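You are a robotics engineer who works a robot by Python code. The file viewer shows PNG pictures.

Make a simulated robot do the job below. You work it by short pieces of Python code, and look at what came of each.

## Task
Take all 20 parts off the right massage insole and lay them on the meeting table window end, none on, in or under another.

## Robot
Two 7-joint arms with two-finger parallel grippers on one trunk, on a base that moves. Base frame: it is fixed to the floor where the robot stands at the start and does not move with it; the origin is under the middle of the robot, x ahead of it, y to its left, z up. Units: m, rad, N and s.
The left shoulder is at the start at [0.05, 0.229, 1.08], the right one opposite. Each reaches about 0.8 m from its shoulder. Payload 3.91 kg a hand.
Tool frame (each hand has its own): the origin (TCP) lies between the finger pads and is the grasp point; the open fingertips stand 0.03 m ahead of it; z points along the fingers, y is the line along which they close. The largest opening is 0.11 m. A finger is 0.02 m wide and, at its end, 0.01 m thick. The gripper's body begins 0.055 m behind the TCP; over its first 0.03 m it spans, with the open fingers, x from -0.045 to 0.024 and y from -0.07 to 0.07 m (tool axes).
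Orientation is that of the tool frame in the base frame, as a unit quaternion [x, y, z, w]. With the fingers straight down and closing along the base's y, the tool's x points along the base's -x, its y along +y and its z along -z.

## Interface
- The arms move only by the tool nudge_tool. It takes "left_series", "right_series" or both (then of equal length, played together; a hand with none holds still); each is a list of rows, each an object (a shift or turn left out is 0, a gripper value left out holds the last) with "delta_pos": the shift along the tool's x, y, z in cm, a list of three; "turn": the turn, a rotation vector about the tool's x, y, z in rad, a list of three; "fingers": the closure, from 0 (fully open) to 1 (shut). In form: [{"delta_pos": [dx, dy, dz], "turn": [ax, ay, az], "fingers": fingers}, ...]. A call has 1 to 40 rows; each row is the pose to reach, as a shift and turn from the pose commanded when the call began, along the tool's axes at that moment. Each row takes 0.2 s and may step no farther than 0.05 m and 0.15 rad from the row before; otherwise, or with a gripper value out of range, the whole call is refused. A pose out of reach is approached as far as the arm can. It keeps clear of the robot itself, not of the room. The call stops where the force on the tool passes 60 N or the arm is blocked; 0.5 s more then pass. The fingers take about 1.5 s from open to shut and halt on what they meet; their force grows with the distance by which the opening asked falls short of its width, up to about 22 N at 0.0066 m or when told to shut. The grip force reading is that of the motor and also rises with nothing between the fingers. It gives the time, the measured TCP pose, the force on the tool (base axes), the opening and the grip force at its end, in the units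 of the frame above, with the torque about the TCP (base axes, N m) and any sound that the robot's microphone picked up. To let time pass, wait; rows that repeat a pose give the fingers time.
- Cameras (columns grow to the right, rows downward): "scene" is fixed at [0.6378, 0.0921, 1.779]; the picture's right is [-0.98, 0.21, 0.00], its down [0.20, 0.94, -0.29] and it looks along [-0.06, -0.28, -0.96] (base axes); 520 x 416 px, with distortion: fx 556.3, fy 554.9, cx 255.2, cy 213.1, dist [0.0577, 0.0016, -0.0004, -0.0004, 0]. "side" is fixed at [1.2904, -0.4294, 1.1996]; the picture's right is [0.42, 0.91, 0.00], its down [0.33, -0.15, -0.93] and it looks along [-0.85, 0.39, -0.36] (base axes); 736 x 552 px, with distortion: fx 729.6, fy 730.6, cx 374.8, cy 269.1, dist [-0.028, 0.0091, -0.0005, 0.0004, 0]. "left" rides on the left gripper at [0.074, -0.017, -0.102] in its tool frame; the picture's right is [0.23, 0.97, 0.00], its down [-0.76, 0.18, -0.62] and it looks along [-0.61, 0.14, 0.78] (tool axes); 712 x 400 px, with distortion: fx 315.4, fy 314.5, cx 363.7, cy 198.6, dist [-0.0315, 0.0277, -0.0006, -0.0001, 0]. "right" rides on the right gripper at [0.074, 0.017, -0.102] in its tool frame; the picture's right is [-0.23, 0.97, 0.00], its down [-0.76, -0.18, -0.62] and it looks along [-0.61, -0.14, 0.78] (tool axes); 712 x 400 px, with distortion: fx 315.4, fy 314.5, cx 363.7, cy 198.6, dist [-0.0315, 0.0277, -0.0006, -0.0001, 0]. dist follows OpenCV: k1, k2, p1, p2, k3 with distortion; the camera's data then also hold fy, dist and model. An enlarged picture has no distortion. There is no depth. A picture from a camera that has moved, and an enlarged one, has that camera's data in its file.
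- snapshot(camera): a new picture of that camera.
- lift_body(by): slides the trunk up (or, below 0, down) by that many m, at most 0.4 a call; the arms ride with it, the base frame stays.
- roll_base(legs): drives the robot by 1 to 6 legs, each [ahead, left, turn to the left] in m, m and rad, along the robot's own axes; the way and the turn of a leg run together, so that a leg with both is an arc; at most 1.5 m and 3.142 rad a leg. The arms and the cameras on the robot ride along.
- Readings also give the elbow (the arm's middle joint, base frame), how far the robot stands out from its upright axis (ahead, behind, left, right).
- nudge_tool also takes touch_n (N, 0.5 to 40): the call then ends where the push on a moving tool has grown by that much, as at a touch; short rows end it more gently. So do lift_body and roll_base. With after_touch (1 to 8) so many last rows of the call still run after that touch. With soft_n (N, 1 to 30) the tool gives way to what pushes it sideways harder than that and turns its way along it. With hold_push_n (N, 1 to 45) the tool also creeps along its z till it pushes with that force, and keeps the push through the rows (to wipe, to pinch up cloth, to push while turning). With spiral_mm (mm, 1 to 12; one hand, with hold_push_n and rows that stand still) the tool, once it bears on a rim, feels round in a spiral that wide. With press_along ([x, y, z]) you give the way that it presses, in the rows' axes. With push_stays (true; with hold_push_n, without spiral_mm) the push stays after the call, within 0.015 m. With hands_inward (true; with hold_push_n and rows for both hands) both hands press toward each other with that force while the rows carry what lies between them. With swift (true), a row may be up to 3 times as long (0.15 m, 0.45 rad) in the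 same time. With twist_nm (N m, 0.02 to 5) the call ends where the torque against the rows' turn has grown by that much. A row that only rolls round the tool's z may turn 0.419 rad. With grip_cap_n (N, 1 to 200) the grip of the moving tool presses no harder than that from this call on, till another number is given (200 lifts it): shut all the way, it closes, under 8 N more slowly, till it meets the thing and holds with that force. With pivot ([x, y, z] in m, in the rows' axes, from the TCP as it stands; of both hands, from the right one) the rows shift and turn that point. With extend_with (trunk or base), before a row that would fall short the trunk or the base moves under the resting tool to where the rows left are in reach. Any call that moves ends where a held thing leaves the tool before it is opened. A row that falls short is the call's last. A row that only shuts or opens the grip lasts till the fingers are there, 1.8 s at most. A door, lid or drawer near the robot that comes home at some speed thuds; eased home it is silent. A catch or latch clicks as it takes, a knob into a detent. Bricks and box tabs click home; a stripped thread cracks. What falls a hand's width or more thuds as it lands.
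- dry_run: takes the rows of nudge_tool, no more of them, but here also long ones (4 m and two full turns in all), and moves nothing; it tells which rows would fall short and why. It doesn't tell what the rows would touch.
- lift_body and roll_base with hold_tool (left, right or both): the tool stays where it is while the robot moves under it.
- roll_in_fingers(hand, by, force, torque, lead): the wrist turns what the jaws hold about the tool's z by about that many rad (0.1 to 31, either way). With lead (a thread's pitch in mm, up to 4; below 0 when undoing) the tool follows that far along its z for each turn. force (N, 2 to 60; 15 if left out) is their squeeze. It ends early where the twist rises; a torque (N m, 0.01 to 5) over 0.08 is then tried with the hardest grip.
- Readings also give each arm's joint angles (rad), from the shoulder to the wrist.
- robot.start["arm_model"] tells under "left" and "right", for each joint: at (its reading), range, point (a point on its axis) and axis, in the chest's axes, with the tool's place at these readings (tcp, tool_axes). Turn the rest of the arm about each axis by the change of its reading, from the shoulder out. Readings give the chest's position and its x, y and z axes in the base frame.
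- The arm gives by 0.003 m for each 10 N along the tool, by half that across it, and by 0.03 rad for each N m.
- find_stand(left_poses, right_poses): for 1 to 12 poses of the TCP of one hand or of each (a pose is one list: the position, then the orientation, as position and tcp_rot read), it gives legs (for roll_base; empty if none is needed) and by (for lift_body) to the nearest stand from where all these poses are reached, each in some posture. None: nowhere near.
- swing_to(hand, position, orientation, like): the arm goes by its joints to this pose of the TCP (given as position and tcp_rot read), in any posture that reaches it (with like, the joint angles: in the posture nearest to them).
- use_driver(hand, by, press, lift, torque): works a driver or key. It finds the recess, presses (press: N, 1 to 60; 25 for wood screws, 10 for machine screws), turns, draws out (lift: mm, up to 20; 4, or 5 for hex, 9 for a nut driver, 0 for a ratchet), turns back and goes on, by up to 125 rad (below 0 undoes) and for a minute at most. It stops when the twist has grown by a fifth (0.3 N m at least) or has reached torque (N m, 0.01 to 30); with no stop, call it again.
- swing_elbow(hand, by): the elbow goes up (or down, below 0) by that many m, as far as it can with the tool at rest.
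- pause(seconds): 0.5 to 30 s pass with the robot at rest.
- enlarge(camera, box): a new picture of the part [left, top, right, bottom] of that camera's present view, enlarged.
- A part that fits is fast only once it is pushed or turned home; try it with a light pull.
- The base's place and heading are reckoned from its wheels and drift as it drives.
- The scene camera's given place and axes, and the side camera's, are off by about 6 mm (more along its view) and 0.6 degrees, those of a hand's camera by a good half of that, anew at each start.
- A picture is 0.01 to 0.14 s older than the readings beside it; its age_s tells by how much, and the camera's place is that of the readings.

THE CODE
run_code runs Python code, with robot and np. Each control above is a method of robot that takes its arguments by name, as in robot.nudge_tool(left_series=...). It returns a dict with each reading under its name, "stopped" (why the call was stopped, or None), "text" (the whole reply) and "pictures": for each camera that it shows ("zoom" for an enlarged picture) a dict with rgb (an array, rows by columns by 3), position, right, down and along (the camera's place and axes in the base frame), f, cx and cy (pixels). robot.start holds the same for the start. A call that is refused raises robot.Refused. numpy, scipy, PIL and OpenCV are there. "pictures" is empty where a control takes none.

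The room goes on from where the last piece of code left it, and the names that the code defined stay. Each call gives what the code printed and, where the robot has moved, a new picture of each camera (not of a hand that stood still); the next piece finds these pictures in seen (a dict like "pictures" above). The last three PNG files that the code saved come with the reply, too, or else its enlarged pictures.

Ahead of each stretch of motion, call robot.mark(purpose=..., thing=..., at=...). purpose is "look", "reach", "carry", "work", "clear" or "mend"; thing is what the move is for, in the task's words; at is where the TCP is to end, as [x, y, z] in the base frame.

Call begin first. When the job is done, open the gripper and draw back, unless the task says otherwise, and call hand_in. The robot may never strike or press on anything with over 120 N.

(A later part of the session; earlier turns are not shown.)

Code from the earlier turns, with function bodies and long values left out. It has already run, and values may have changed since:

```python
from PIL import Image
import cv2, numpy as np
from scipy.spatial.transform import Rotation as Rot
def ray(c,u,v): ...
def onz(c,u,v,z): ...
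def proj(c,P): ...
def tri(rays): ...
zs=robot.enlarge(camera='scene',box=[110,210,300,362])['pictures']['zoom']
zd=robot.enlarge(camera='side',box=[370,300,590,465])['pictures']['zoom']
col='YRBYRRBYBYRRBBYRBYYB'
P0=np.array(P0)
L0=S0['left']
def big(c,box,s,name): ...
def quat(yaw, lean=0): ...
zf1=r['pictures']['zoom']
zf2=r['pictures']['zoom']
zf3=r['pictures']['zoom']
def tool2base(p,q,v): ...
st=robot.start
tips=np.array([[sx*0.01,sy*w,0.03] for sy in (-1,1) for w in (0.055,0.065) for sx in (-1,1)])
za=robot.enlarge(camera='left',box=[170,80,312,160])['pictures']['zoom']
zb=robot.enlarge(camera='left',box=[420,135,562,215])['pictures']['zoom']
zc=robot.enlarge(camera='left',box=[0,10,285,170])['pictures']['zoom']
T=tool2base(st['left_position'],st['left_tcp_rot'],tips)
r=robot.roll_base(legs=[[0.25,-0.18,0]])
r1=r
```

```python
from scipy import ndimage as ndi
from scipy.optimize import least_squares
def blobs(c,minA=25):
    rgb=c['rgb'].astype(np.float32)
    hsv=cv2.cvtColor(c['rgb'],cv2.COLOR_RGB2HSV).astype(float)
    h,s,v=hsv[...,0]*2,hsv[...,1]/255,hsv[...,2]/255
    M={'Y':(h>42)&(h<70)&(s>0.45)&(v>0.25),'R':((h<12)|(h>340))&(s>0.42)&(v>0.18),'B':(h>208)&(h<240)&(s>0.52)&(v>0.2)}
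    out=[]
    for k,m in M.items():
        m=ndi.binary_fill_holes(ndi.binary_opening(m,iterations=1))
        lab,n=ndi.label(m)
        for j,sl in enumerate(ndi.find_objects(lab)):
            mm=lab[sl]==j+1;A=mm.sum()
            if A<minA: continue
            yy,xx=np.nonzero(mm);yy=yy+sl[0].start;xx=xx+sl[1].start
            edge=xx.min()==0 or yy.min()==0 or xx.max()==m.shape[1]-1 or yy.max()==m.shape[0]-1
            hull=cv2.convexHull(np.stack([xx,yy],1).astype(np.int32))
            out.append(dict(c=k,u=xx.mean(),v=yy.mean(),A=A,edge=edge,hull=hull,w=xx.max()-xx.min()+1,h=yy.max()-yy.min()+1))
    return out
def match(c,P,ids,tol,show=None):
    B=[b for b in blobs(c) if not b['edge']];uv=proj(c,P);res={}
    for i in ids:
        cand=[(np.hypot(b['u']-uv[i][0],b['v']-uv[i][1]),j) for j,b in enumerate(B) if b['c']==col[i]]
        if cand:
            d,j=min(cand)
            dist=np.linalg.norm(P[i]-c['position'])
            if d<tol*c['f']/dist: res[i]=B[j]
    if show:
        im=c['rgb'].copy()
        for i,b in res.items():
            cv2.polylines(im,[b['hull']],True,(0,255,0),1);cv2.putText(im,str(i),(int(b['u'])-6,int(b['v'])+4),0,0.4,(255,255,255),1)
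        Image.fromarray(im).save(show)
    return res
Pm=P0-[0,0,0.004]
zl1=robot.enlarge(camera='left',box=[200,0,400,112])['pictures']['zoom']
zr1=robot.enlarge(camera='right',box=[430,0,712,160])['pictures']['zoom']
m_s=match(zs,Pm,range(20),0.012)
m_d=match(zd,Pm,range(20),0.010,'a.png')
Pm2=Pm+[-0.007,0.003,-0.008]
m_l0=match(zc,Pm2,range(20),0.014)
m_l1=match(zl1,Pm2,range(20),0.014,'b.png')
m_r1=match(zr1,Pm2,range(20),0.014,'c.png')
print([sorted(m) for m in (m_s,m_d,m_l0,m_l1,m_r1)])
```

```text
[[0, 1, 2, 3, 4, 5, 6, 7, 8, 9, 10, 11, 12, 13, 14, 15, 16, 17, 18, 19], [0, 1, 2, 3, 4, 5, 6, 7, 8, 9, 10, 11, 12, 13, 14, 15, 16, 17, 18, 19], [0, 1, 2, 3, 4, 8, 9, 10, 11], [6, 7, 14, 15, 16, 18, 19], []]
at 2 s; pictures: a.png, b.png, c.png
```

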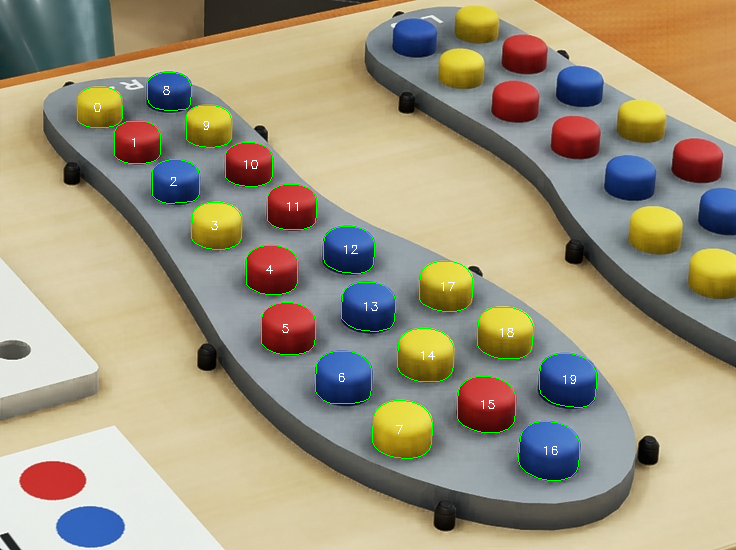

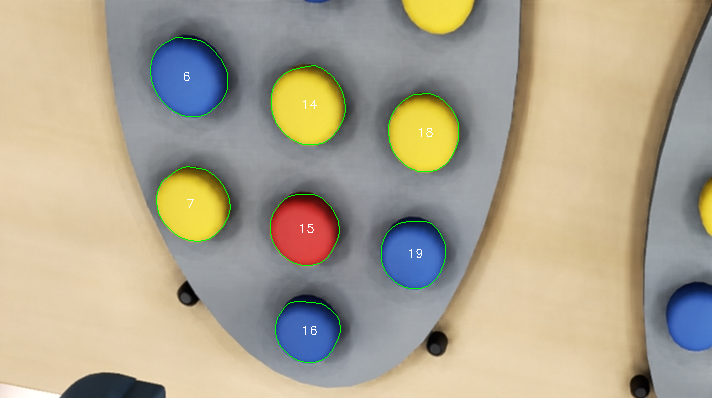

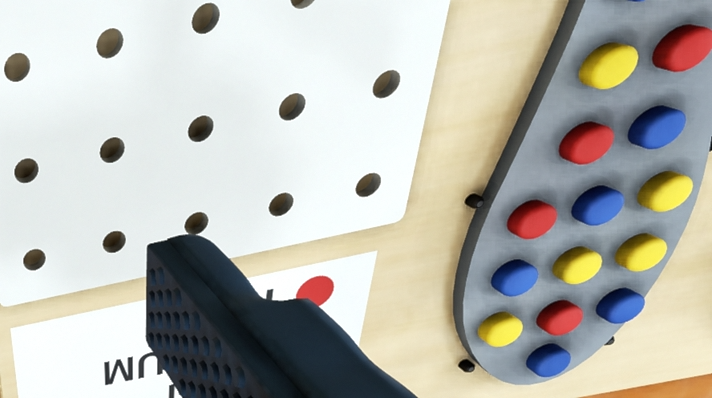

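```python
print(proj(zr1,Pm2).round(0)[[3,4,5,6,7,16]])
Br=blobs(zr1)
man={3:(608,65),4:(586,143),12:(657,127),5:(532,218),13:(597,205),17:(665,190),6:(514,277),14:(577,264),18:(642,251),7:(500,329),15:(560,317),19:(620,305),16:(548,360)}
m_r1={i:min([b for b in Br if b['c']==col[i]],key=lambda b:np.hypot(b['u']-p[0],b['v']-p[1])) for i,p in man.items()}
print({i:(round(b['u']),round(b['v'])) for i,b in m_r1.items()})
def adj(c,d,Rt=None):
    """camera with a correction d (3 shift, 3 turn); in tool axes if Rt is given"""
    t=np.array(d[:3]);w=np.array(d[3:6])
    if Rt is not None: t=Rt@t;w=Rt@w
    Rw=Rot.from_rotvec(w).as_matrix();o=dict(c)
    o['position']=np.array(c['position'])+t
    for k in ('right','down','along'): o[k]=Rw@np.array(c[k])
    return o
def Rm(q): return Rot.from_quat(q).as_matrix()
views=[dict(c=zs,m=m_s,cam='scene'),dict(c=zd,m=m_d,cam='side'),
 dict(c=zc,m=m_l0,cam='left',R=Rm(st['left_tcp_rot']),pre=True),
 dict(c=zl1,m=m_l1,cam='left',R=Rm(r1['left_tcp_rot'])),
 dict(c=zr1,m=m_r1,cam='right',R=Rm(r1['right_tcp_rot']))]
# fingertip corners seen by the left hand camera
ftool=np.array([[-0.0097,-0.055,0.0297],[0.0097,-0.055,0.0297],[-0.0097,0.055,0.0297],[0.0097,0.055,0.0297]])
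fobs=[(za,(381,333)),(za,(381,143)),(zb,(236,272)),(zb,(319,115))]
ci={'scene':0,'side':6,'left':12,'right':18}
def unpack(x): return x[:24],x[24:27],x[27:67].reshape(20,2),x[67:70]
def pts(x):
    _,_,xy,pl=unpack(x); return np.c_[xy,pl[0]+pl[1]*(xy[:,0]-0.7)+pl[2]*(xy[:,1]+0.05)]
def resid(x,verbose=False):
    cams,odo,xy,pl=unpack(x);P=pts(x);out=[]
    for j,vw in enumerate(views):
        c=adj(vw['c'],cams[ci[vw['cam']]:ci[vw['cam']]+6],vw.get('R'))
        Q=P
        if vw.get('pre') or vw['cam'] in('scene','side'):
            Q=(P-[0.25,-0.18,0])@Rot.from_euler('z',odo[2]).as_matrix().T+[0.25+odo[0],-0.18+odo[1],0]
        ids=sorted(vw['m']);uv=proj(c,Q[ids]);ob=np.array([[vw['m'][i]['u'],vw['m'][i]['v']] for i in ids])
        dist=np.linalg.norm(Q[ids]-c['position'],axis=1)[:,None]
        e=(uv-ob)*dist/c['f']
        if verbose: print(j,vw['cam'],len(ids),'mean mm',(e.mean(0)*1e3).round(2),'rms',(np.sqrt((e**2).mean())*1e3).round(2))
        out.append((e/vw.get('s',0.0005)).ravel())
    Rt=Rm(st['left_tcp_rot'])
    for (c,ob),ft in zip(fobs,ftool):
        c2=adj(c,cams[12:18],Rt);e=(proj(c2,np.array(st['left_position'])+Rt@ft)[0]-ob)*0.16/c['f']
        if verbose: print('finger',(e*1e3).round(2))
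        out.append(e/0.0005)
    sig=np.array([.006]*3+[.0105]*3+[.006]*3+[.0105]*3+[.003]*3+[.005]*3+[.003]*3+[.005]*3)
    out+= [cams/sig,odo/[.01,.01,.01],pl[1:]/0.002]
    return np.concatenate(out)
x0=np.r_[np.zeros(27),Pm2[:,:2].ravel(),0.797,0,0]
sol=least_squares(resid,x0,x_scale=0.001,loss='soft_l1');X=sol.x;resid(X,True)
print(X[:24].reshape(4,6).round(4),X[24:27].round(4),X[67:]);P=pts(X);print(P.round(4))
cov=np.linalg.inv(sol.jac.T@sol.jac);print(np.sqrt(np.diag(cov))[[12,13,14,27,28,67]])
```

```text
[[647.  71.]
 [623. 147.]
 [566. 224.]
 [548. 282.]
 [532. 335.]
 [581. 365.]]
{3: (608, 66), 4: (586, 143), 12: (658, 129), 5: (532, 220), 13: (598, 207), 17: (665, 192), 6: (514, 279), 14: (577, 265), 18: (640, 252), 7: (500, 329), 15: (560, 318), 19: (621, 307), 16: (549, 362)}
0 scene 20 mean mm [-0.  0.] rms 0.11
1 side 20 mean mm [-0.  0.] rms 0.12
2 left 9 mean mm [-0.  0.] rms 0.13
3 left 7 mean mm [-0.   -0.01] rms 0.05
4 right 13 mean mm [-0.   -0.01] rms 0.2
finger [0.13 0.2 ]
finger [-0.01 -0.12]
finger [-0.21 -0.01]
finger [ 0.03 -0.05]
[[-0.0008 -0.0001 -0.003   0.0001  0.0041  0.003 ]
 [ 0.0029 -0.0024 -0.0044 -0.0121  0.0007  0.0056]
 [-0.0003 -0.0006  0.003   0.0003 -0.0029  0.0059]
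 [-0.0022  0.0006 -0.0017 -0.0016 -0.0049 -0.0006]] [0.0005 0.     0.0049] [ 7.91898509e-01 -2.70245872e-04 -5.53022907e-06]
[[ 0.5715 -0.0768  0.7919]
 [ 0.6026 -0.0771  0.7919]
 [ 0.6349 -0.0788  0.7919]
 [ 0.6677 -0.0808  0.7919]
 [ 0.7009 -0.0788  0.7919]
 [ 0.7341 -0.0923  0.7919]
 [ 0.7654 -0.0917  0.7919]
 [ 0.7954 -0.0906  0.7919]
 [ 0.5714 -0.0474  0.7919]
 [ 0.6024 -0.0477  0.7919]
 [ 0.6345 -0.0494  0.7919]
 [ 0.6677 -0.0516  0.7919]
 [ 0.7011 -0.0495  0.7919]
 [ 0.7343 -0.0631  0.7919]
 [ 0.7652 -0.0625  0.7919]
 [ 0.7954 -0.0614  0.7919]
 [ 0.8229 -0.0588  0.7919]
 [ 0.734  -0.0342  0.7919]
 [ 0.7651 -0.0335  0.7919]
 [ 0.7954 -0.0321  0.7919]]
[0.00066803 0.0007488  0.00068133 0.00108514 0.00127942 0.00229658]
at 2 s; pictures: none, as the robot has not moved
```

```python
for vw in views[:2]+views[3:4]:
    c=adj(vw['c'],X[ci[vw['cam']]:ci[vw['cam']]+6],vw.get('R'))
    print(vw['cam'],np.round([ (b['w']*((P[i]-c['position'])@c['along'])/c['f']*1e3,b['h']*((P[i]-c['position'])@c['along'])/c['f']*1e3) for i,b in vw['m'].items()],1).mean(0))
from scipy.spatial.transform import Slerp
cur=r1
def Ryaw(y): return Rot.from_euler('z',y)*Rot.from_quat([0,1,0,0])
def clo(w): return float(np.clip(1-w/0.11,0,1))
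def rows_from(poses,hand='left',p0=None,R0=None):
    p0=np.array(cur[hand+'_position']) if p0 is None else p0
    R0=Rot.from_quat(cur[hand+'_tcp_rot']) if R0 is None else R0
    out=[]
    for p,R,f in poses:
        d={'delta_pos':[float(v) for v in R0.inv().apply(np.array(p)-p0)*100],'turn':[float(v) for v in (R0.inv()*R).as_rotvec()]}
        if f is not None: d['fingers']=float(f)
        out.append(d)
    return out
def ease(n):
    t=np.arange(1,n+1)/n; return 0.5*t+0.5*(3*t**2-2*t**3)
def line(pa,Ra,pb,Rb,f=None,n=None,step=0.038):
    pa=np.array(pa);pb=np.array(pb)
    if n is None: n=int(max(2,np.ceil(np.linalg.norm(pb-pa)/step),np.ceil((Ra.inv()*Rb).magnitude()/0.11)))
    sl=Slerp([0,1],Rot.concatenate([Ra,Rb]))
    return [(pa+(pb-pa)*s,sl(min(s,1)),f) for s in ease(n)]
def here(hand='left'): return np.array(cur[hand+'_position']),Rot.from_quat(cur[hand+'_tcp_rot'])
def brief(r,hand='left'):
    print('t',r['time'],'stop',r['stopped'],'p',np.round(r[hand+'_position'],4),'F',r[hand+'_ft_force'],'T',r[hand+'_wrist_torque'],'open',r[hand+'_opening'],'grip',r[hand+'_gripper_force'])
def go(poses,hand='left',**kw):
    global cur
    r=robot.nudge_tool(**{hand+'_series':rows_from(poses,hand)},**kw);cur=r;brief(r,hand);return r
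R45=Ryaw(np.pi/4);U=np.array([1,1,0])/np.sqrt(2)
tgt=np.r_[P[0,:2],0.862]-0.0025*U
path=line(*here(),tgt,R45,f=clo(0.027))
print(robot.dry_run(left_series=rows_from(path))['text'])
```

```text
scene [17.605 18.055]
side [17.13 16.  ]
left [18.7        19.31428571]
every row is in reach
at 2 s; pictures: scene, side
```

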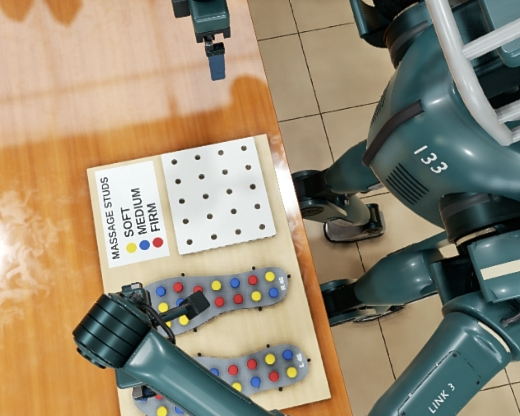

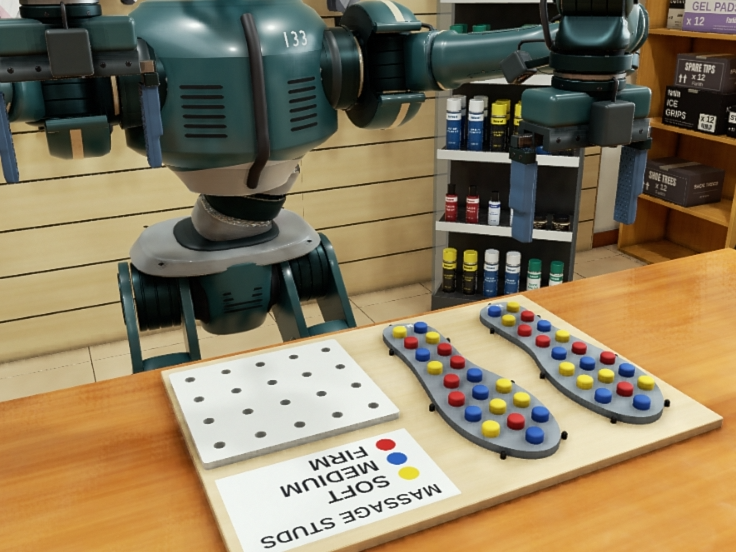

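```python
robot.mark(purpose='reach',thing='part 1 on the right massage insole',at=[float(v) for v in np.r_[tgt[:2],0.819]])
r2=go(path);print(r2['text'])
zl2=robot.enlarge(camera='left',box=[220,20,540,200])['pictures']['zoom']
zd2=robot.enlarge(camera='side',box=[340,250,500,370])['pictures']['zoom']
```

```text
t 4.4 stop None p [ 0.5685 -0.0808  0.8599] F [0.7, 0.5, 0.0] T [-0.03, 0.0, 0.0] open 0.0273 grip 0.1
time: 4.4
left_position: [0.5685, -0.0808, 0.8599]
left_tcp_rot: [-0.384, 0.923, -0.001, 0.002]
left_ft_force: [0.7, 0.5, 0.0]
left_wrist_torque: [-0.03, 0.0, 0.0]
left_opening: 0.0273
left_gripper_force: 0.1
left_joint angles: [1.492, 0.675, -1.592, 2.251, -1.667, 1.557, -0.775]
left_elbow: [0.5503, 0.2204, 1.0564]
right_position: [0.5988, -0.4073, 1.0674]
right_tcp_rot: [0.001, 1.0, 0.0, 0.001]
right_ft_force: [0.0, 0.1, -0.1]
right_wrist_torque: [-0.02, -0.02, -0.02]
right_opening: 0.1103
right_gripper_force: 0.1
right_joint angles: [1.756, 0.922, -1.145, 2.037, -1.183, 2.018, -1.913]
right_elbow: [0.4923, -0.653, 1.1232]
left joints allow a turn about the tool's z of: [2.094, -3.84]
trunk travel left (down, up): [-0.3, 0.203]
robot x, y, heading: [0.2448, -0.1858, -0.004]
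stands out: [0.399, 0.295, 0.465, 0.533]
chest position: [0.2451, -0.1865, 1.0764]
chest axes: [[1.0, -0.002, 0.0], [0.002, 1.0, 0.0], [0.0, 0.0, 1.0]]
at 4 s; pictures: scene, left, side, 030_zoom.png, 031_zoom.png
```

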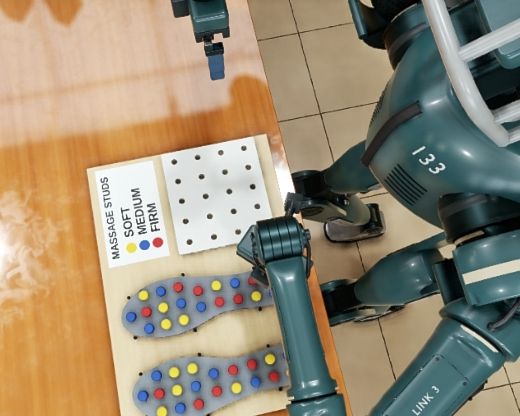

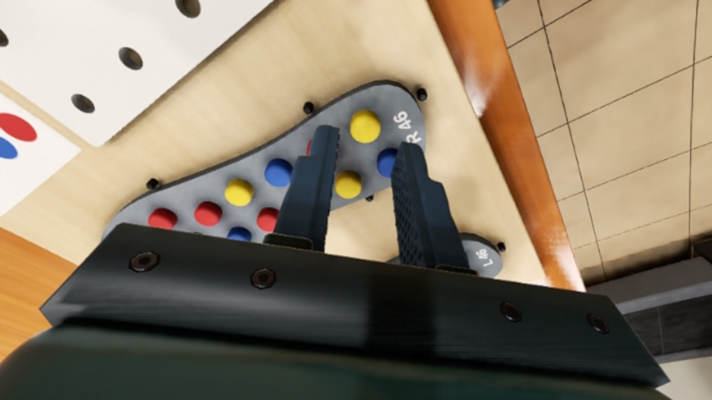

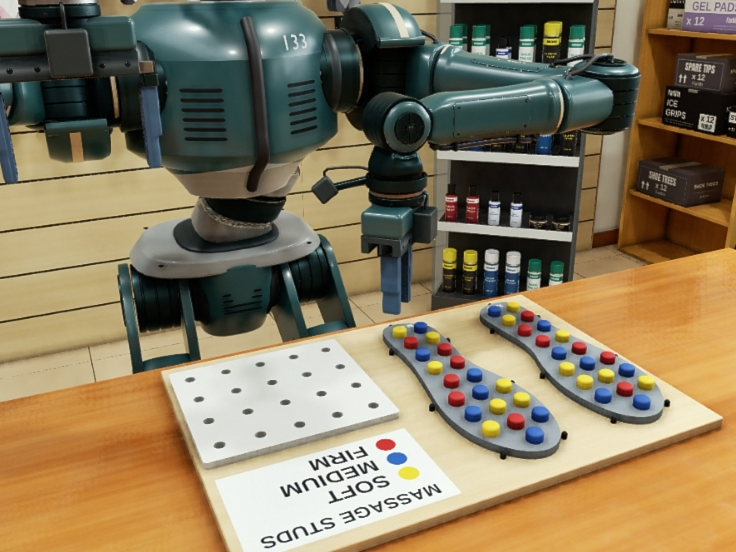

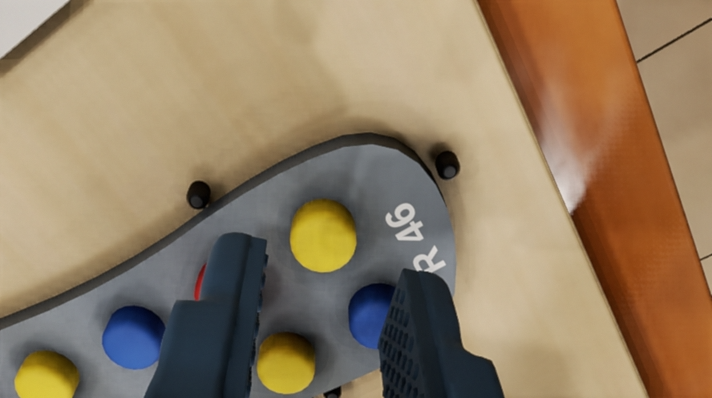

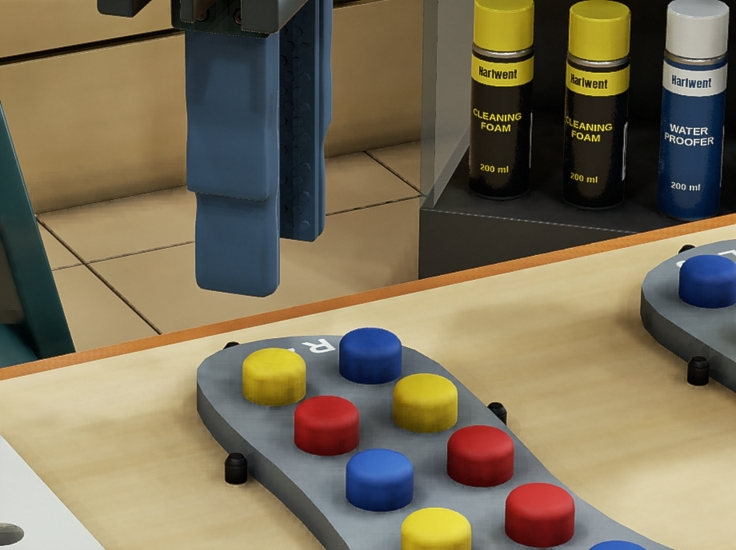

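```python
def lcam(c,r): return adj(c,X[12:18],Rm(r['left_tcp_rot']))
zl2b=robot.enlarge(camera='left',box=[130,80,430,250])['pictures']['zoom']
m=match(lcam(zl2b,r2),P,[0,2,3,4,5,9],0.006,'a.png')
print({i:(proj(lcam(zl2b,r2),P[i])[0]-[b['u'],b['v']]).round(1) for i,b in m.items()})
views.append(dict(c=zl2b,m=m,cam='left',R=Rm(r2['left_tcp_rot'])))
def refit():
    global X,P
    sol=least_squares(resid,X,x_scale=0.001,loss='soft_l1');X=sol.x;resid(X,True);P=pts(X)
    cov=np.linalg.inv(sol.jac.T@sol.jac);print('sd',np.sqrt(np.diag(cov))[[12,13,14,27,28,67]].round(4))
    print(X[12:18].round(4),X[24:27].round(4),X[67:].round(4),P[[0,16]].round(4))
refit()
def side(c): 
    return adj(c,X[6:12])
def toside(Q):
    odo=X[24:27];return (np.atleast_2d(Q)-[0.25,-0.18,0])@Rot.from_euler('z',odo[2]).as_matrix().T+[0.25+odo[0],-0.18+odo[1],0]
w=0.0273/2
tp=np.array([[sx*0.01,sy*ww,0.03] for sy in (-1,1) for ww in (w,w+0.01) for sx in (-1,1)])
uv=proj(side(zd2),toside(tool2base(r2['left_position'],r2['left_tcp_rot'],tp)));print(uv.round(0))
im=zd2['rgb'].copy()
for u,v in uv: cv2.circle(im,(int(u),int(v)),2,(255,0,0),-1)
def ring(p,rad,dz): a=np.linspace(0,2*np.pi,40);return np.c_[p[0]+rad*np.cos(a),p[1]+rad*np.sin(a),0*a+p[2]+dz]
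for i in (1,2,10):
    for dz in (-0.0045,0.0045):
        cv2.polylines(im,[proj(side(zd2),toside(ring(P[i],0.0085,dz))).round().astype(np.int32)],True,(0,255,0),1)
Image.fromarray(im).save('b.png')
```

```text
{0: array([ 2., -4.]), 2: array([ 3.4, -5.5]), 3: array([ 2.6, -3.5]), 4: array([ 2.2, -3.6]), 5: array([ 0.9, -0.2]), 9: array([  2.6, -10.2])}
0 scene 20 mean mm [-0.  0.] rms 0.13
1 side 20 mean mm [-0.  0.] rms 0.13
2 left 9 mean mm [-0.  0.] rms 0.1
3 left 7 mean mm [-0.    0.01] rms 0.07
4 right 13 mean mm [ 0. -0.] rms 0.2
5 left 6 mean mm [ 0.02 -0.14] rms 0.53
finger [0.12 0.11]
finger [-0.02 -0.18]
finger [-0.26  0.04]
finger [0.   0.03]
sd [0.0007 0.0007 0.0006 0.0006 0.0008 0.0011]
[ 0.     -0.0004  0.0032  0.0016 -0.0053  0.0053] [-0.      0.0001  0.0057] [ 7.934e-01 -7.000e-04  2.000e-04] [[ 0.5723 -0.0764  0.7935]
 [ 0.8228 -0.0588  0.7933]]
[[272. 276.]
 [199. 266.]
 [260. 291.]
 [186. 281.]
 [304. 235.]
 [233. 226.]
 [316. 221.]
 [245. 212.]]
at 4 s; pictures: a.png, b.png
```

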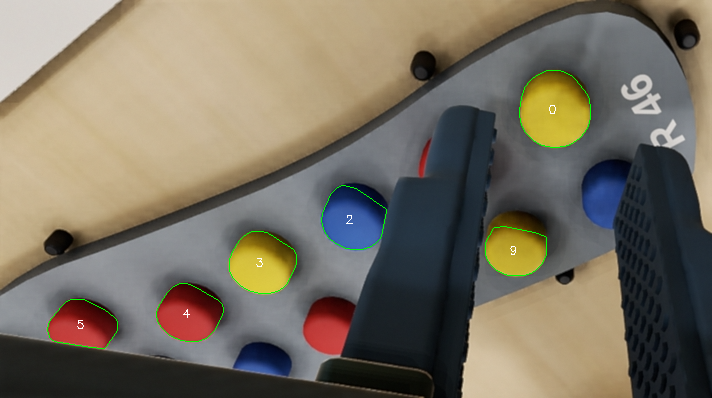

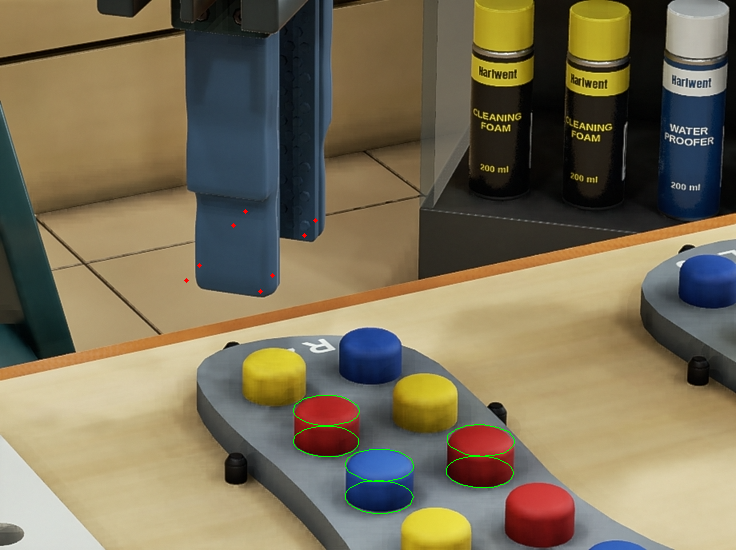

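```python
for k in (9,5,2): views[-1]['m'].pop(k)
sidef=[(zd2,tool2base(r2['left_position'],r2['left_tcp_rot'],tp[[0,2,3,4]]),np.array([[280,283],[269,298],[195,289],[313,242]]))]
resid0=resid
def resid(x,verbose=False):
    out=[resid0(x,verbose)];odo=x[24:27]
    for c,Q,ob in sidef:
        Q=(Q-[0.25,-0.18,0])@Rot.from_euler('z',odo[2]).as_matrix().T+[0.25+odo[0],-0.18+odo[1],0]
        e=(proj(adj(c,x[6:12]),Q)-ob)*0.88/c['f']
        if verbose: print('sidefinger',(e*1e3).round(1).tolist())
        out.append((e/0.0006).ravel())
    return np.concatenate(out)
refit()
order=[0,8,1,9,2,10,3,11,4,12,5,13,17,6,14,18,7,15,19,16]
def clear(i,rest,yaw,off,w):
    R=Ryaw(yaw).as_matrix();c=P[i,:2]+off*R[:2,0];best=1
    for j in rest:
        d=P[j,:2]-c;a=abs(d@R[:2,0]);b=abs(d@R[:2,1])
        best=min(best,np.hypot(max(a-0.01,0),max(b-(w/2+0.01),0,0.0085-b))-0.0085)
    return best
for k,i in enumerate(order):
    print(i,[round(clear(i,order[k+1:],np.radians(y),0.0025,0.025)*1e3,1) for y in (0,15,30,35,45,55)])
```

```text
0 scene 20 mean mm [0. 0.] rms 0.13
1 side 20 mean mm [0.02 0.01] rms 0.13
2 left 9 mean mm [-0.    0.01] rms 0.15
3 left 7 mean mm [-0.02 -0.01] rms 0.08
4 right 13 mean mm [ 0.   -0.01] rms 0.21
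5 left 3 mean mm [ 0.01 -0.12] rms 0.16
finger [0.34 0.13]
finger [ 0.22 -0.11]
finger [-0.32  0.15]
finger [-0.12  0.13]
sidefinger [[-0.0, -0.0], [-0.3, 0.1], [-0.2, -0.3], [-0.2, 0.1]]
sd [0.0006 0.0007 0.0005 0.0004 0.0004 0.0005]
[-0.0002  0.0002  0.0025  0.0058 -0.0016  0.0064] [-0.0008  0.0026  0.0019] [ 7.952e-01 -1.000e-03  1.000e-04] [[ 0.5713 -0.078   0.7953]
 [ 0.8214 -0.0593  0.7951]]
0 [np.float64(-1.7), np.float64(-2.7), np.float64(-1.0), np.float64(0.7), np.float64(4.5), np.float64(1.9)]
8 [np.float64(16.1), np.float64(12.0), np.float64(10.6), np.float64(9.2), np.float64(5.7), np.float64(2.0)]
1 [np.float64(-1.7), np.float64(-2.6), np.float64(-1.0), np.float64(0.7), np.float64(4.5), np.float64(2.2)]
9 [np.float64(16.9), np.float64(13.8), np.float64(10.8), np.float64(9.2), np.float64(5.5), np.float64(2.0)]
2 [np.float64(-1.7), np.float64(-2.6), np.float64(-1.1), np.float64(0.6), np.float64(4.4), np.float64(2.5)]
10 [np.float64(17.8), np.float64(14.5), np.float64(11.5), np.float64(9.8), np.float64(6.0), np.float64(2.8)]
3 [np.float64(-2.0), np.float64(-2.9), np.float64(-1.1), np.float64(0.7), np.float64(4.4), np.float64(5.1)]
11 [np.float64(17.6), np.float64(12.9), np.float64(10.6), np.float64(10.6), np.float64(9.2), np.float64(5.4)]
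4 [np.float64(-1.8), np.float64(-2.8), np.float64(-0.7), np.float64(1.0), np.float64(3.7), np.float64(3.8)]
12 [np.float64(16.7), np.float64(12.4), np.float64(7.0), np.float64(5.5), np.float64(3.6), np.float64(3.7)]
5 [np.float64(-1.9), np.float64(-2.9), np.float64(-0.9), np.float64(0.9), np.float64(4.7), np.float64(2.9)]
13 [np.float64(-2.2), np.float64(-3.1), np.float64(-1.4), np.float64(0.3), np.float64(4.1), np.float64(2.6)]
17 [np.float64(15.9), np.float64(11.5), np.float64(9.8), np.float64(9.9), np.float64(6.5), np.float64(2.8)]
6 [np.float64(-1.9), np.float64(-2.9), np.float64(-1.1), np.float64(0.6), np.float64(4.4), np.float64(2.1)]
14 [np.float64(-2.1), np.float64(-3.0), np.float64(-1.2), np.float64(0.5), np.float64(4.3), np.float64(2.3)]
18 [np.float64(14.8), np.float64(10.3), np.float64(8.8), np.float64(9.0), np.float64(6.3), np.float64(2.5)]
7 [np.float64(-1.9), np.float64(-2.9), np.float64(-1.0), np.float64(0.7), np.float64(4.5), np.float64(7.8)]
15 [np.float64(-1.9), np.float64(-2.9), np.float64(-1.0), np.float64(0.7), np.float64(4.5), np.float64(1.8)]
19 [np.float64(11.7), np.float64(7.3), np.float64(5.9), np.float64(6.4), np.float64(7.0), np.float64(6.6)]
16 [1000.0, 1000.0, 1000.0, 1000.0, 1000.0, 1000.0]
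at 4 s; pictures: none, as the robot has not moved
```

```python
ZG=0.822
def gp(i,z=ZG): return np.r_[P[i,:2],z]-0.0025*U
p,R=here()
g=gp(0)
poses=[(np.r_[g[:2],0.850],R45,None),(np.r_[g[:2],0.838],R45,None),(np.r_[g[:2],0.828],R45,None),(g,R45,None)]
r3=go(poses,touch_n=4)
if r3['stopped'] is None:
    zz=robot.enlarge(camera='left',box=[270,80,470,192])
    r4=robot.nudge_tool(left_series=[{'fingers':1.0}]);cur=r4;brief(r4)
    zd3=robot.enlarge(camera='side',box=[360,290,480,380])['pictures']['zoom']
    zz=robot.enlarge(camera='left',box=[270,80,470,192])
```

```text
t 6.3 stop None p [ 0.5697 -0.0796  0.8225] F [0.1, 1.0, 0.8] T [-0.02, 0.01, -0.03] open 0.0273 grip 0.0
t 6.8 stop None p [ 0.5696 -0.0795  0.8224] F [-0.3, -0.7, 0.2] T [0.0, -0.01, 0.0] open 0.0154 grip 22.1
at 7 s; pictures: scene, left, side, 035_zoom.png, 037_zoom.png, 038_zoom.png
```

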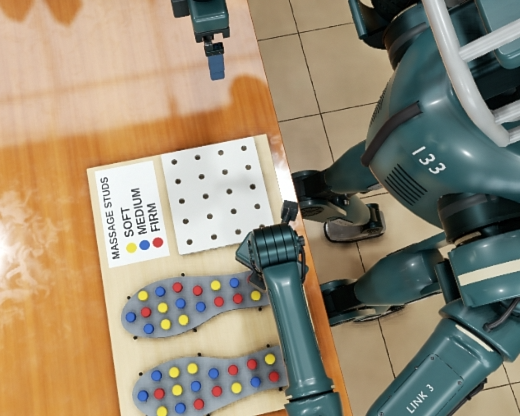

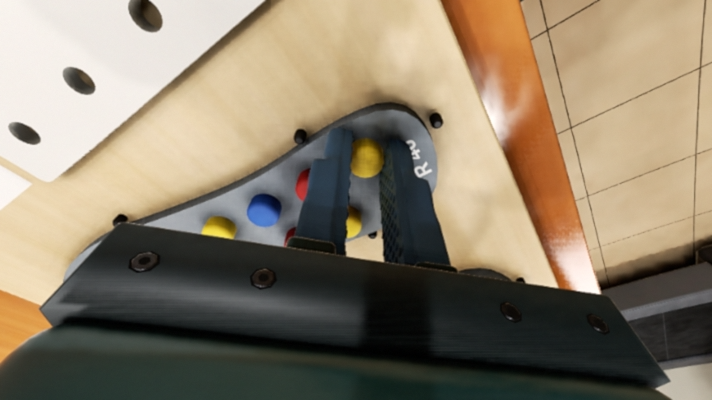

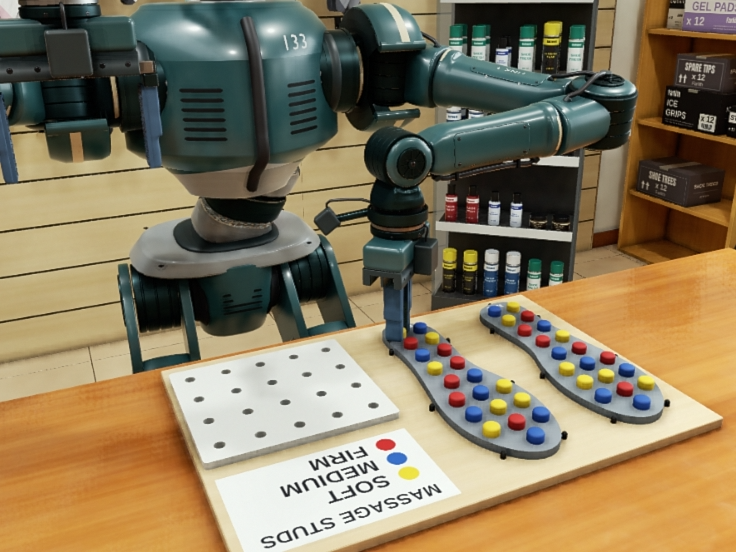

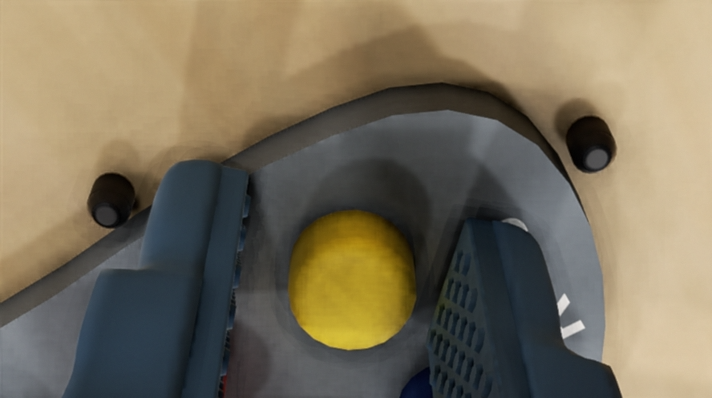

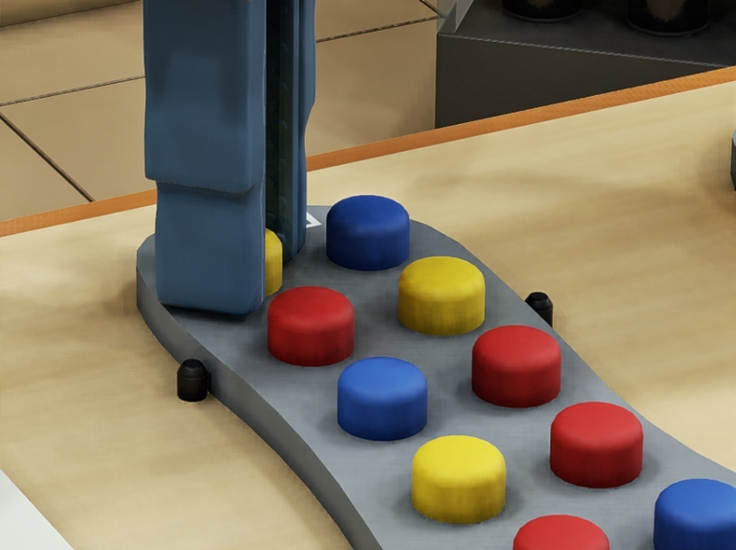

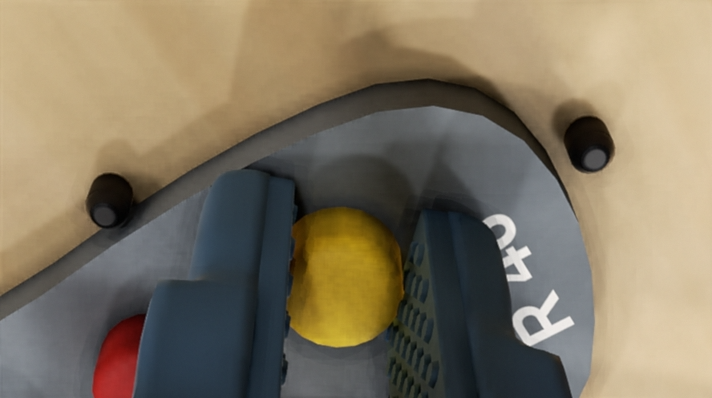

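```python
robot.mark(purpose='work',thing='part 1, pull it out of the right massage insole',at=[0.5696,-0.0795,0.8274])
p,R=here()
r5=go([(p+[0,0,z],R,1.0) for z in (0.0015,0.003,0.005)])
print(r5['text'])
zd4=robot.enlarge(camera='side',box=[360,290,480,380])['pictures']['zoom']
zz=robot.enlarge(camera='left',box=[270,80,470,192])
```

```text
t 7.7 stop None p [ 0.5717 -0.0793  0.8273] F [-0.4, -0.3, -1.1] T [-0.04, 0.09, 0.01] open 0.0154 grip 21.9
time: 7.7
left_position: [0.5717, -0.0793, 0.8273]
left_tcp_rot: [-0.383, 0.924, 0.002, -0.003]
left_ft_force: [-0.4, -0.3, -1.1]
left_wrist_torque: [-0.04, 0.09, 0.01]
left_opening: 0.0154
left_gripper_force: 21.9
left_joint angles: [1.428, 0.674, -1.641, 2.218, -1.747, 1.515, -0.799]
left_elbow: [0.5474, 0.2182, 1.0414]
right_position: [0.5988, -0.4074, 1.0673]
right_tcp_rot: [0.001, 1.0, 0.0, 0.001]
right_ft_force: [-0.4, 0.6, -0.2]
right_wrist_torque: [-0.01, -0.05, 0.06]
right_opening: 0.1103
right_gripper_force: 0.2
right_joint angles: [1.756, 0.922, -1.145, 2.037, -1.183, 2.018, -1.913]
right_elbow: [0.4919, -0.654, 1.1213]
left joints allow a turn about the tool's z of: [2.094, -3.84]
trunk travel left (down, up): [-0.3, 0.203]
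robot x, y, heading: [0.2448, -0.1858, -0.004]
stands out: [0.399, 0.295, 0.466, 0.533]
chest position: [0.2451, -0.1865, 1.0763]
chest axes: [[1.0, -0.002, -0.0001], [0.002, 1.0, 0.0], [0.0001, 0.0, 1.0]]
at 8 s; pictures: scene, left, side, 041_zoom.png, 042_zoom.png
```

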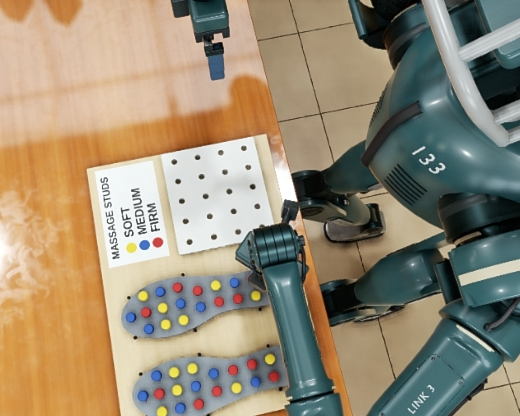

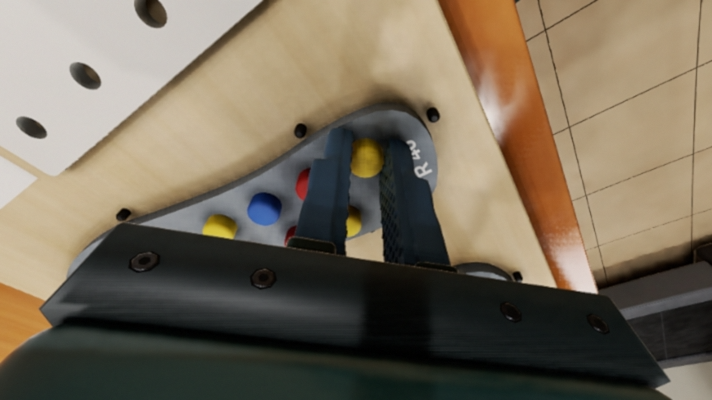

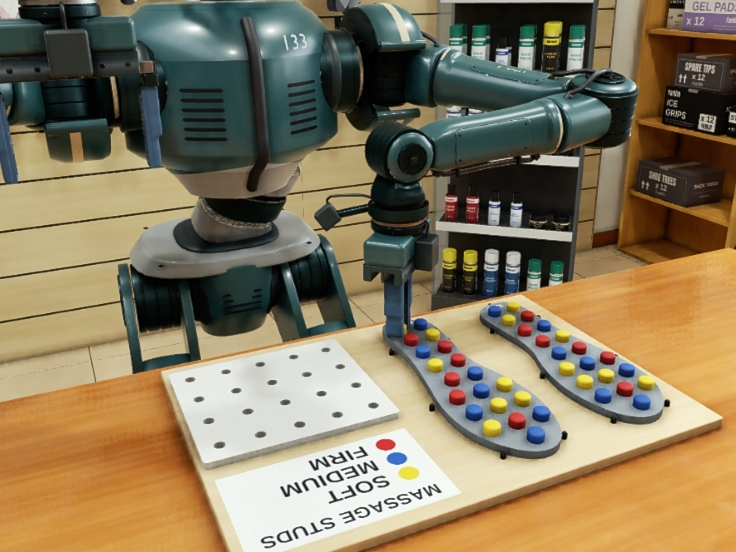

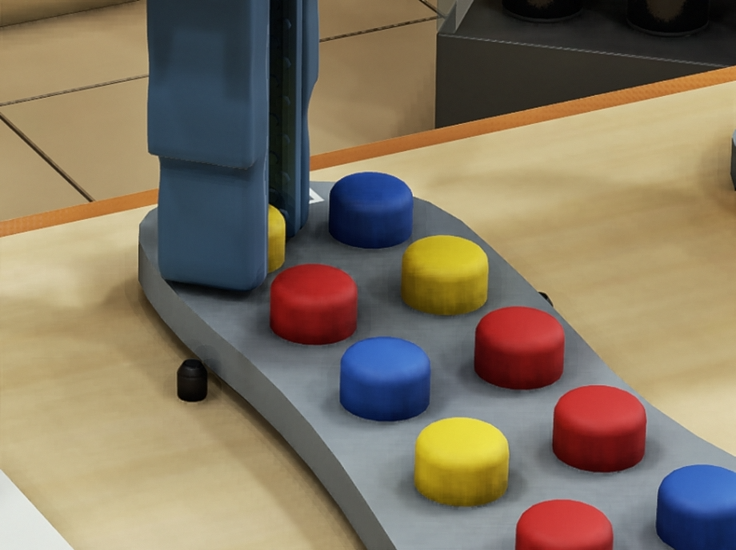

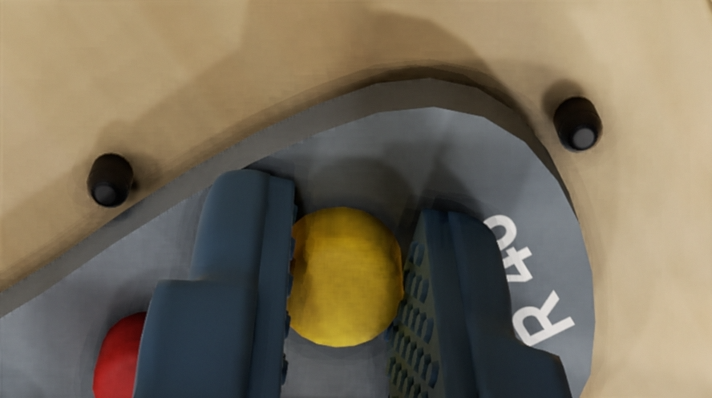

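```python
from scipy.spatial import cKDTree
def boxpts(lo,hi,s=0.006):
    ax=[np.linspace(l,h,max(2,int(np.ceil((h-l)/s))+1)) for l,h in zip(lo,hi)]
    G=np.stack(np.meshgrid(*ax,indexing='ij'),-1).reshape(-1,3)
    return G[np.any(np.isclose(G,lo)|np.isclose(G,hi),1)]
def grip_pts(w,sg):
    a=np.linspace(0,2*np.pi,36)
    cyl=np.array([[0.045*np.cos(t),0.045*np.sin(t),z] for t in a for z in np.arange(-0.235,-0.117,0.008)])
    return np.vstack([boxpts([-.01,-w/2-.01,0],[.01,w/2+.01,.03]),boxpts([-.011,-w/2-.016,-.055],[.011,w/2+.016,0]),
      boxpts([-.028,-.064,-.118],[.028,.064,-.055]),boxpts([-.047,-.022,-.115],[-.02,.022,-.052]),cyl,
      boxpts([.03,sg*.017-.02,-.15],[.105,sg*.017+.02,-.088])])
GL=grip_pts(0.027,-1);GR=grip_pts(0.0,1)
def holdpose(c,lean,az,yaw):
    # az: the way the wrist lies from the tip; yaw: as for a straight-down hand, before leaning
    d=np.array([np.cos(az),np.sin(az),0]);R=Rot.from_rotvec(np.cross([0,0,1],d)*lean)*Ryaw(yaw)
    tip=np.array([[sx*.01,sy*.01,.03] for sx in(-1,1) for sy in(-1,1)]);W=R.apply(tip)
    low=W[W[:,2]<W[:,2].min()+1e-4].mean(0)
    return np.array(c)-low,R
def score(c,lean,az,yaw,ids):
    p,R=holdpose(c,lean,az,yaw);A=p+R.apply(GR);T=cKDTree(A)
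    d=min(T.query(gp(i,z)+R45.apply(GL))[0].min() for i in ids for z in (ZG,ZG+0.04))
    return d,(p+R.apply(GR[GR[:,2]<-0.05]))[:,2].min()
for name,c,ids in [('A14',np.r_[P[14,:2],0.80],[3,11]),('B',[0.605,-0.063,0.79],[4,12,5])]:
    for lean in (35,45,55):
        for az in ((-90,-70) if name[0]=='A' else (-90,-110,-130)):
            print(name,lean,az,[(y,)+tuple(np.round(score(c,np.radians(lean),np.radians(az),np.radians(az+90+y),ids),3).tolist()) for y in (-90,0,90)])
```

```text
A14 35 -90 [(-90, 0.001, 0.846), (0, 0.0, 0.839), (90, 0.001, 0.842)]
A14 35 -70 [(-90, 0.001, 0.846), (0, 0.001, 0.839), (90, 0.001, 0.842)]
A14 45 -90 [(-90, 0.001, 0.832), (0, 0.001, 0.822), (90, 0.001, 0.816)]
A14 45 -70 [(-90, 0.001, 0.832), (0, 0.001, 0.822), (90, 0.001, 0.816)]
A14 55 -90 [(-90, 0.002, 0.817), (0, 0.001, 0.805), (90, 0.002, 0.79)]
A14 55 -70 [(-90, 0.008, 0.817), (0, 0.015, 0.805), (90, 0.008, 0.79)]
B 35 -90 [(-90, 0.001, 0.836), (0, 0.001, 0.829), (90, 0.001, 0.832)]
B 35 -110 [(-90, 0.001, 0.836), (0, 0.001, 0.829), (90, 0.001, 0.832)]
B 35 -130 [(-90, 0.001, 0.836), (0, 0.009, 0.829), (90, 0.001, 0.832)]
B 45 -90 [(-90, 0.001, 0.822), (0, 0.001, 0.812), (90, 0.001, 0.806)]
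B 45 -110 [(-90, 0.001, 0.822), (0, 0.001, 0.812), (90, 0.001, 0.806)]
B 45 -130 [(-90, 0.009, 0.822), (0, 0.024, 0.812), (90, 0.009, 0.806)]
B 55 -90 [(-90, 0.0, 0.807), (0, 0.001, 0.795), (90, 0.001, 0.78)]
B 55 -110 [(-90, 0.001, 0.807), (0, 0.009, 0.795), (90, 0.01, 0.78)]
B 55 -130 [(-90, 0.015, 0.807), (0, 0.025, 0.795), (90, 0.028, 0.78)]
at 8 s; pictures: none, as the robot has not moved
```

```python
def table(c,lean,az,y,ids):
    return [round(score(c,np.radians(lean),np.radians(az),np.radians(az+90+y),[i])[0]*1e3) for i in ids]
for s_ in (14,15):
  for lean in (45,55):
    for az in (-90,-75,-60):
        c=np.r_[P[s_,:2],0.80];p_,R_=holdpose(c,np.radians(lean),np.radians(az),np.radians(az+90))
        print('A',s_,lean,az,'wrist reach',round(np.linalg.norm(p_+R_.apply([0,0,-0.19])-[0.295,-0.415,1.077]),3),[(y,table(c,lean,az,y,[1,2,10,3,11])) for y in (-90,0,90)])
for x_ in (0.585,0.605):
  for lean in (45,55):
    for az in (-120,-135,-150):
        c=[x_,-0.063,0.79];p_,R_=holdpose(c,np.radians(lean),np.radians(az),np.radians(az+90))
        print('B',x_,lean,az,(p_+R_.apply([0,0,-0.19])).round(2),[(y,table(c,lean,az,y,[3,11,4,12])) for y in (-90,0,90)])
```

```text
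A 14 45 -90 wrist reach 0.524 [(-90, [35, 3, 15, 1, 1]), (0, [2, 1, 2, 1, 2]), (90, [35, 3, 15, 1, 1])]
A 14 45 -75 wrist reach 0.56 [(-90, [46, 14, 34, 2, 9]), (0, [31, 7, 28, 1, 9]), (90, [46, 14, 34, 2, 9])]
A 14 45 -60 wrist reach 0.598 [(-90, [63, 32, 53, 8, 28]), (0, [61, 37, 47, 13, 14]), (90, [63, 32, 53, 8, 26])]
A 14 55 -90 wrist reach 0.521 [(-90, [35, 5, 26, 2, 3]), (0, [15, 2, 16, 1, 12]), (90, [35, 5, 26, 2, 3])]
A 14 55 -75 wrist reach 0.564 [(-90, [53, 26, 47, 3, 22]), (0, [48, 24, 46, 6, 22]), (90, [53, 26, 47, 3, 22])]
A 14 55 -60 wrist reach 0.608 [(-90, [74, 46, 67, 21, 42]), (0, [80, 56, 61, 25, 31]), (90, [74, 46, 67, 21, 40])]
A 15 45 -90 wrist reach 0.551 [(-90, [65, 32, 37, 2, 11]), (0, [25, 2, 19, 1, 1]), (90, [65, 32, 37, 2, 11])]
A 15 45 -75 wrist reach 0.588 [(-90, [76, 43, 55, 11, 29]), (0, [51, 27, 48, 3, 24]), (90, [76, 43, 55, 11, 29])]
A 15 45 -60 wrist reach 0.626 [(-90, [91, 60, 74, 29, 48]), (0, [82, 58, 77, 33, 44]), (90, [91, 60, 74, 29, 48])]
A 15 55 -90 wrist reach 0.549 [(-90, [65, 33, 46, 3, 21]), (0, [35, 11, 32, 1, 12]), (90, [65, 33, 46, 3, 21])]
A 15 55 -75 wrist reach 0.592 [(-90, [82, 50, 67, 22, 42]), (0, [68, 44, 65, 20, 42]), (90, [82, 50, 67, 22, 42])]
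A 15 55 -60 wrist reach 0.636 [(-90, [102, 71, 87, 42, 62]), (0, [100, 76, 89, 52, 57]), (90, [102, 71, 87, 42, 62])]
B 0.585 45 -120 [ 0.51 -0.19  0.95] [(-90, [2, 1, 14, 22]), (0, [3, 7, 32, 32]), (90, [2, 5, 14, 22])]
B 0.585 45 -135 [ 0.48 -0.17  0.95] [(-90, [5, 11, 33, 33]), (0, [22, 20, 47, 42]), (90, [5, 17, 33, 35])]
B 0.585 45 -150 [ 0.46 -0.14  0.95] [(-90, [18, 12, 47, 34]), (0, [24, 24, 53, 45]), (90, [24, 27, 50, 48])]
B 0.585 55 -120 [ 0.5  -0.21  0.92] [(-90, [13, 1, 29, 26]), (0, [22, 7, 44, 35]), (90, [13, 17, 29, 40])]
B 0.585 55 -135 [ 0.46 -0.19  0.92] [(-90, [25, 11, 47, 35]), (0, [37, 20, 62, 44]), (90, [25, 31, 47, 51])]
B 0.585 55 -150 [ 0.43 -0.15  0.92] [(-90, [40, 20, 62, 47]), (0, [40, 30, 71, 53]), (90, [40, 43, 62, 64])]
B 0.605 45 -120 [ 0.53 -0.19  0.95] [(-90, [1, 1, 3, 9]), (0, [2, 0, 13, 17]), (90, [1, 1, 3, 12])]
B 0.605 45 -135 [ 0.5  -0.17  0.95] [(-90, [2, 2, 16, 18]), (0, [7, 5, 33, 27]), (90, [2, 7, 16, 25])]
B 0.605 45 -150 [ 0.48 -0.14  0.95] [(-90, [2, 1, 30, 20]), (0, [7, 10, 36, 31]), (90, [9, 15, 34, 36])]
B 0.605 55 -120 [ 0.52 -0.21  0.92] [(-90, [1, 0, 19, 8]), (0, [4, 1, 29, 18]), (90, [5, 4, 19, 28])]
B 0.605 55 -135 [ 0.48 -0.19  0.92] [(-90, [16, 2, 33, 19]), (0, [23, 5, 47, 28]), (90, [16, 14, 33, 41])]
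B 0.605 55 -150 [ 0.45 -0.15  0.92] [(-90, [23, 6, 48, 29]), (0, [23, 16, 52, 37]), (90, [23, 29, 48, 51])]
at 8 s; pictures: none, as the robot has not moved
```

```python
cA=np.r_[P[14,:2],0.8002]
pA,RA=holdpose(cA,np.radians(50),np.radians(-72),np.radians(18))
print(pA,table(cA,50,-72,0,[0,8,1,9,2,10]),score(cA,np.radians(50),np.radians(-72),np.radians(18),[0]))
pr,Rr=here('right')
pathR=line(pr,Rr,pA+[0,0,0.018],RA,f=1.0,n=12)
pl,Rl=here()
pathL=[(pl+(np.array(r4['left_position'])+[0.001,0,0.0003]-pl)*min(1,(k+1)/3),Rl,1.0) for k in range(len(pathR))]
print(robot.dry_run(left_series=rows_from(pathL),right_series=rows_from(pathR,'right'))['text'])
print(robot.dry_run(right_series=rows_from([(pA-[0,0,0.008],RA,1.0)],'right'))['text'])
```

```text
[ 0.76918444 -0.07884671  0.82714407] [68, 89, 46, 67, 22, 44] (np.float64(0.0677623369930478), np.float64(0.8134705468949311))
every row is in reach
every row is in reach
at 8 s; pictures: scene, side
```

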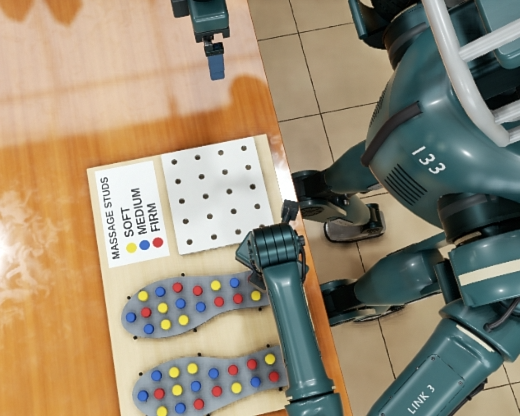

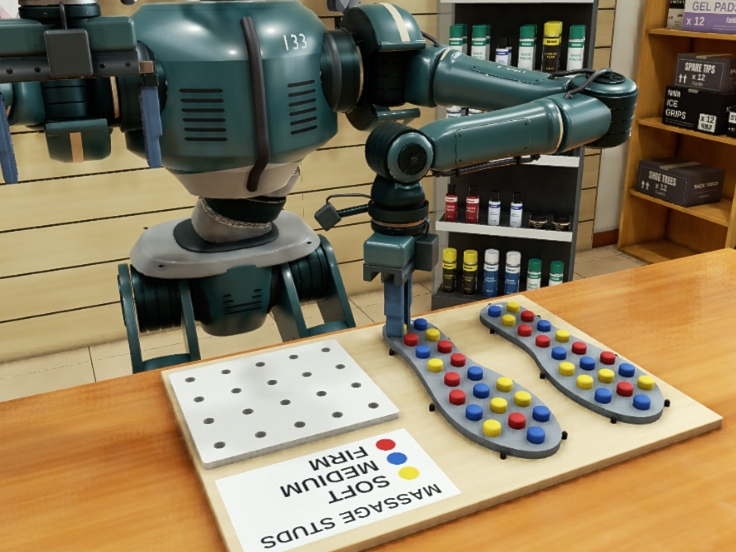

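```python
robot.mark(purpose='reach',thing='right massage insole, to hold it down',at=[float(v) for v in pA])
r6=robot.nudge_tool(left_series=rows_from(pathL),right_series=rows_from(pathR,'right'));cur=r6
brief(r6);brief(r6,'right');print(r6['right_joint angles'],r6['right_elbow'],r6['chest position'])
zd5=robot.enlarge(camera='side',box=[370,300,590,465])['pictures']['zoom']
zs5=robot.enlarge(camera='scene',box=[110,210,300,362])['pictures']['zoom']
zr5=robot.enlarge(camera='right',box=[250,60,470,184])['pictures']['zoom']
```

```text
t 10.5 stop None p [ 0.5695 -0.0791  0.8238] F [-1.0, 0.3, -0.1] T [0.02, -0.04, 0.01] open 0.0154 grip 21.7
t 10.5 stop None p [ 0.769  -0.0784  0.8448] F [0.4, -0.1, 0.5] T [-0.02, -0.02, 0.01] open 0.0 grip 17.5
[1.201, 0.051, -1.23, 0.885, -1.23, 1.23, -2.838] [0.5858, -0.4112, 0.9747] [0.244, -0.1883, 1.0821]
at 10 s; pictures: scene, right, left, side, 048_zoom.png, 049_zoom.png, 050_zoom.png
```

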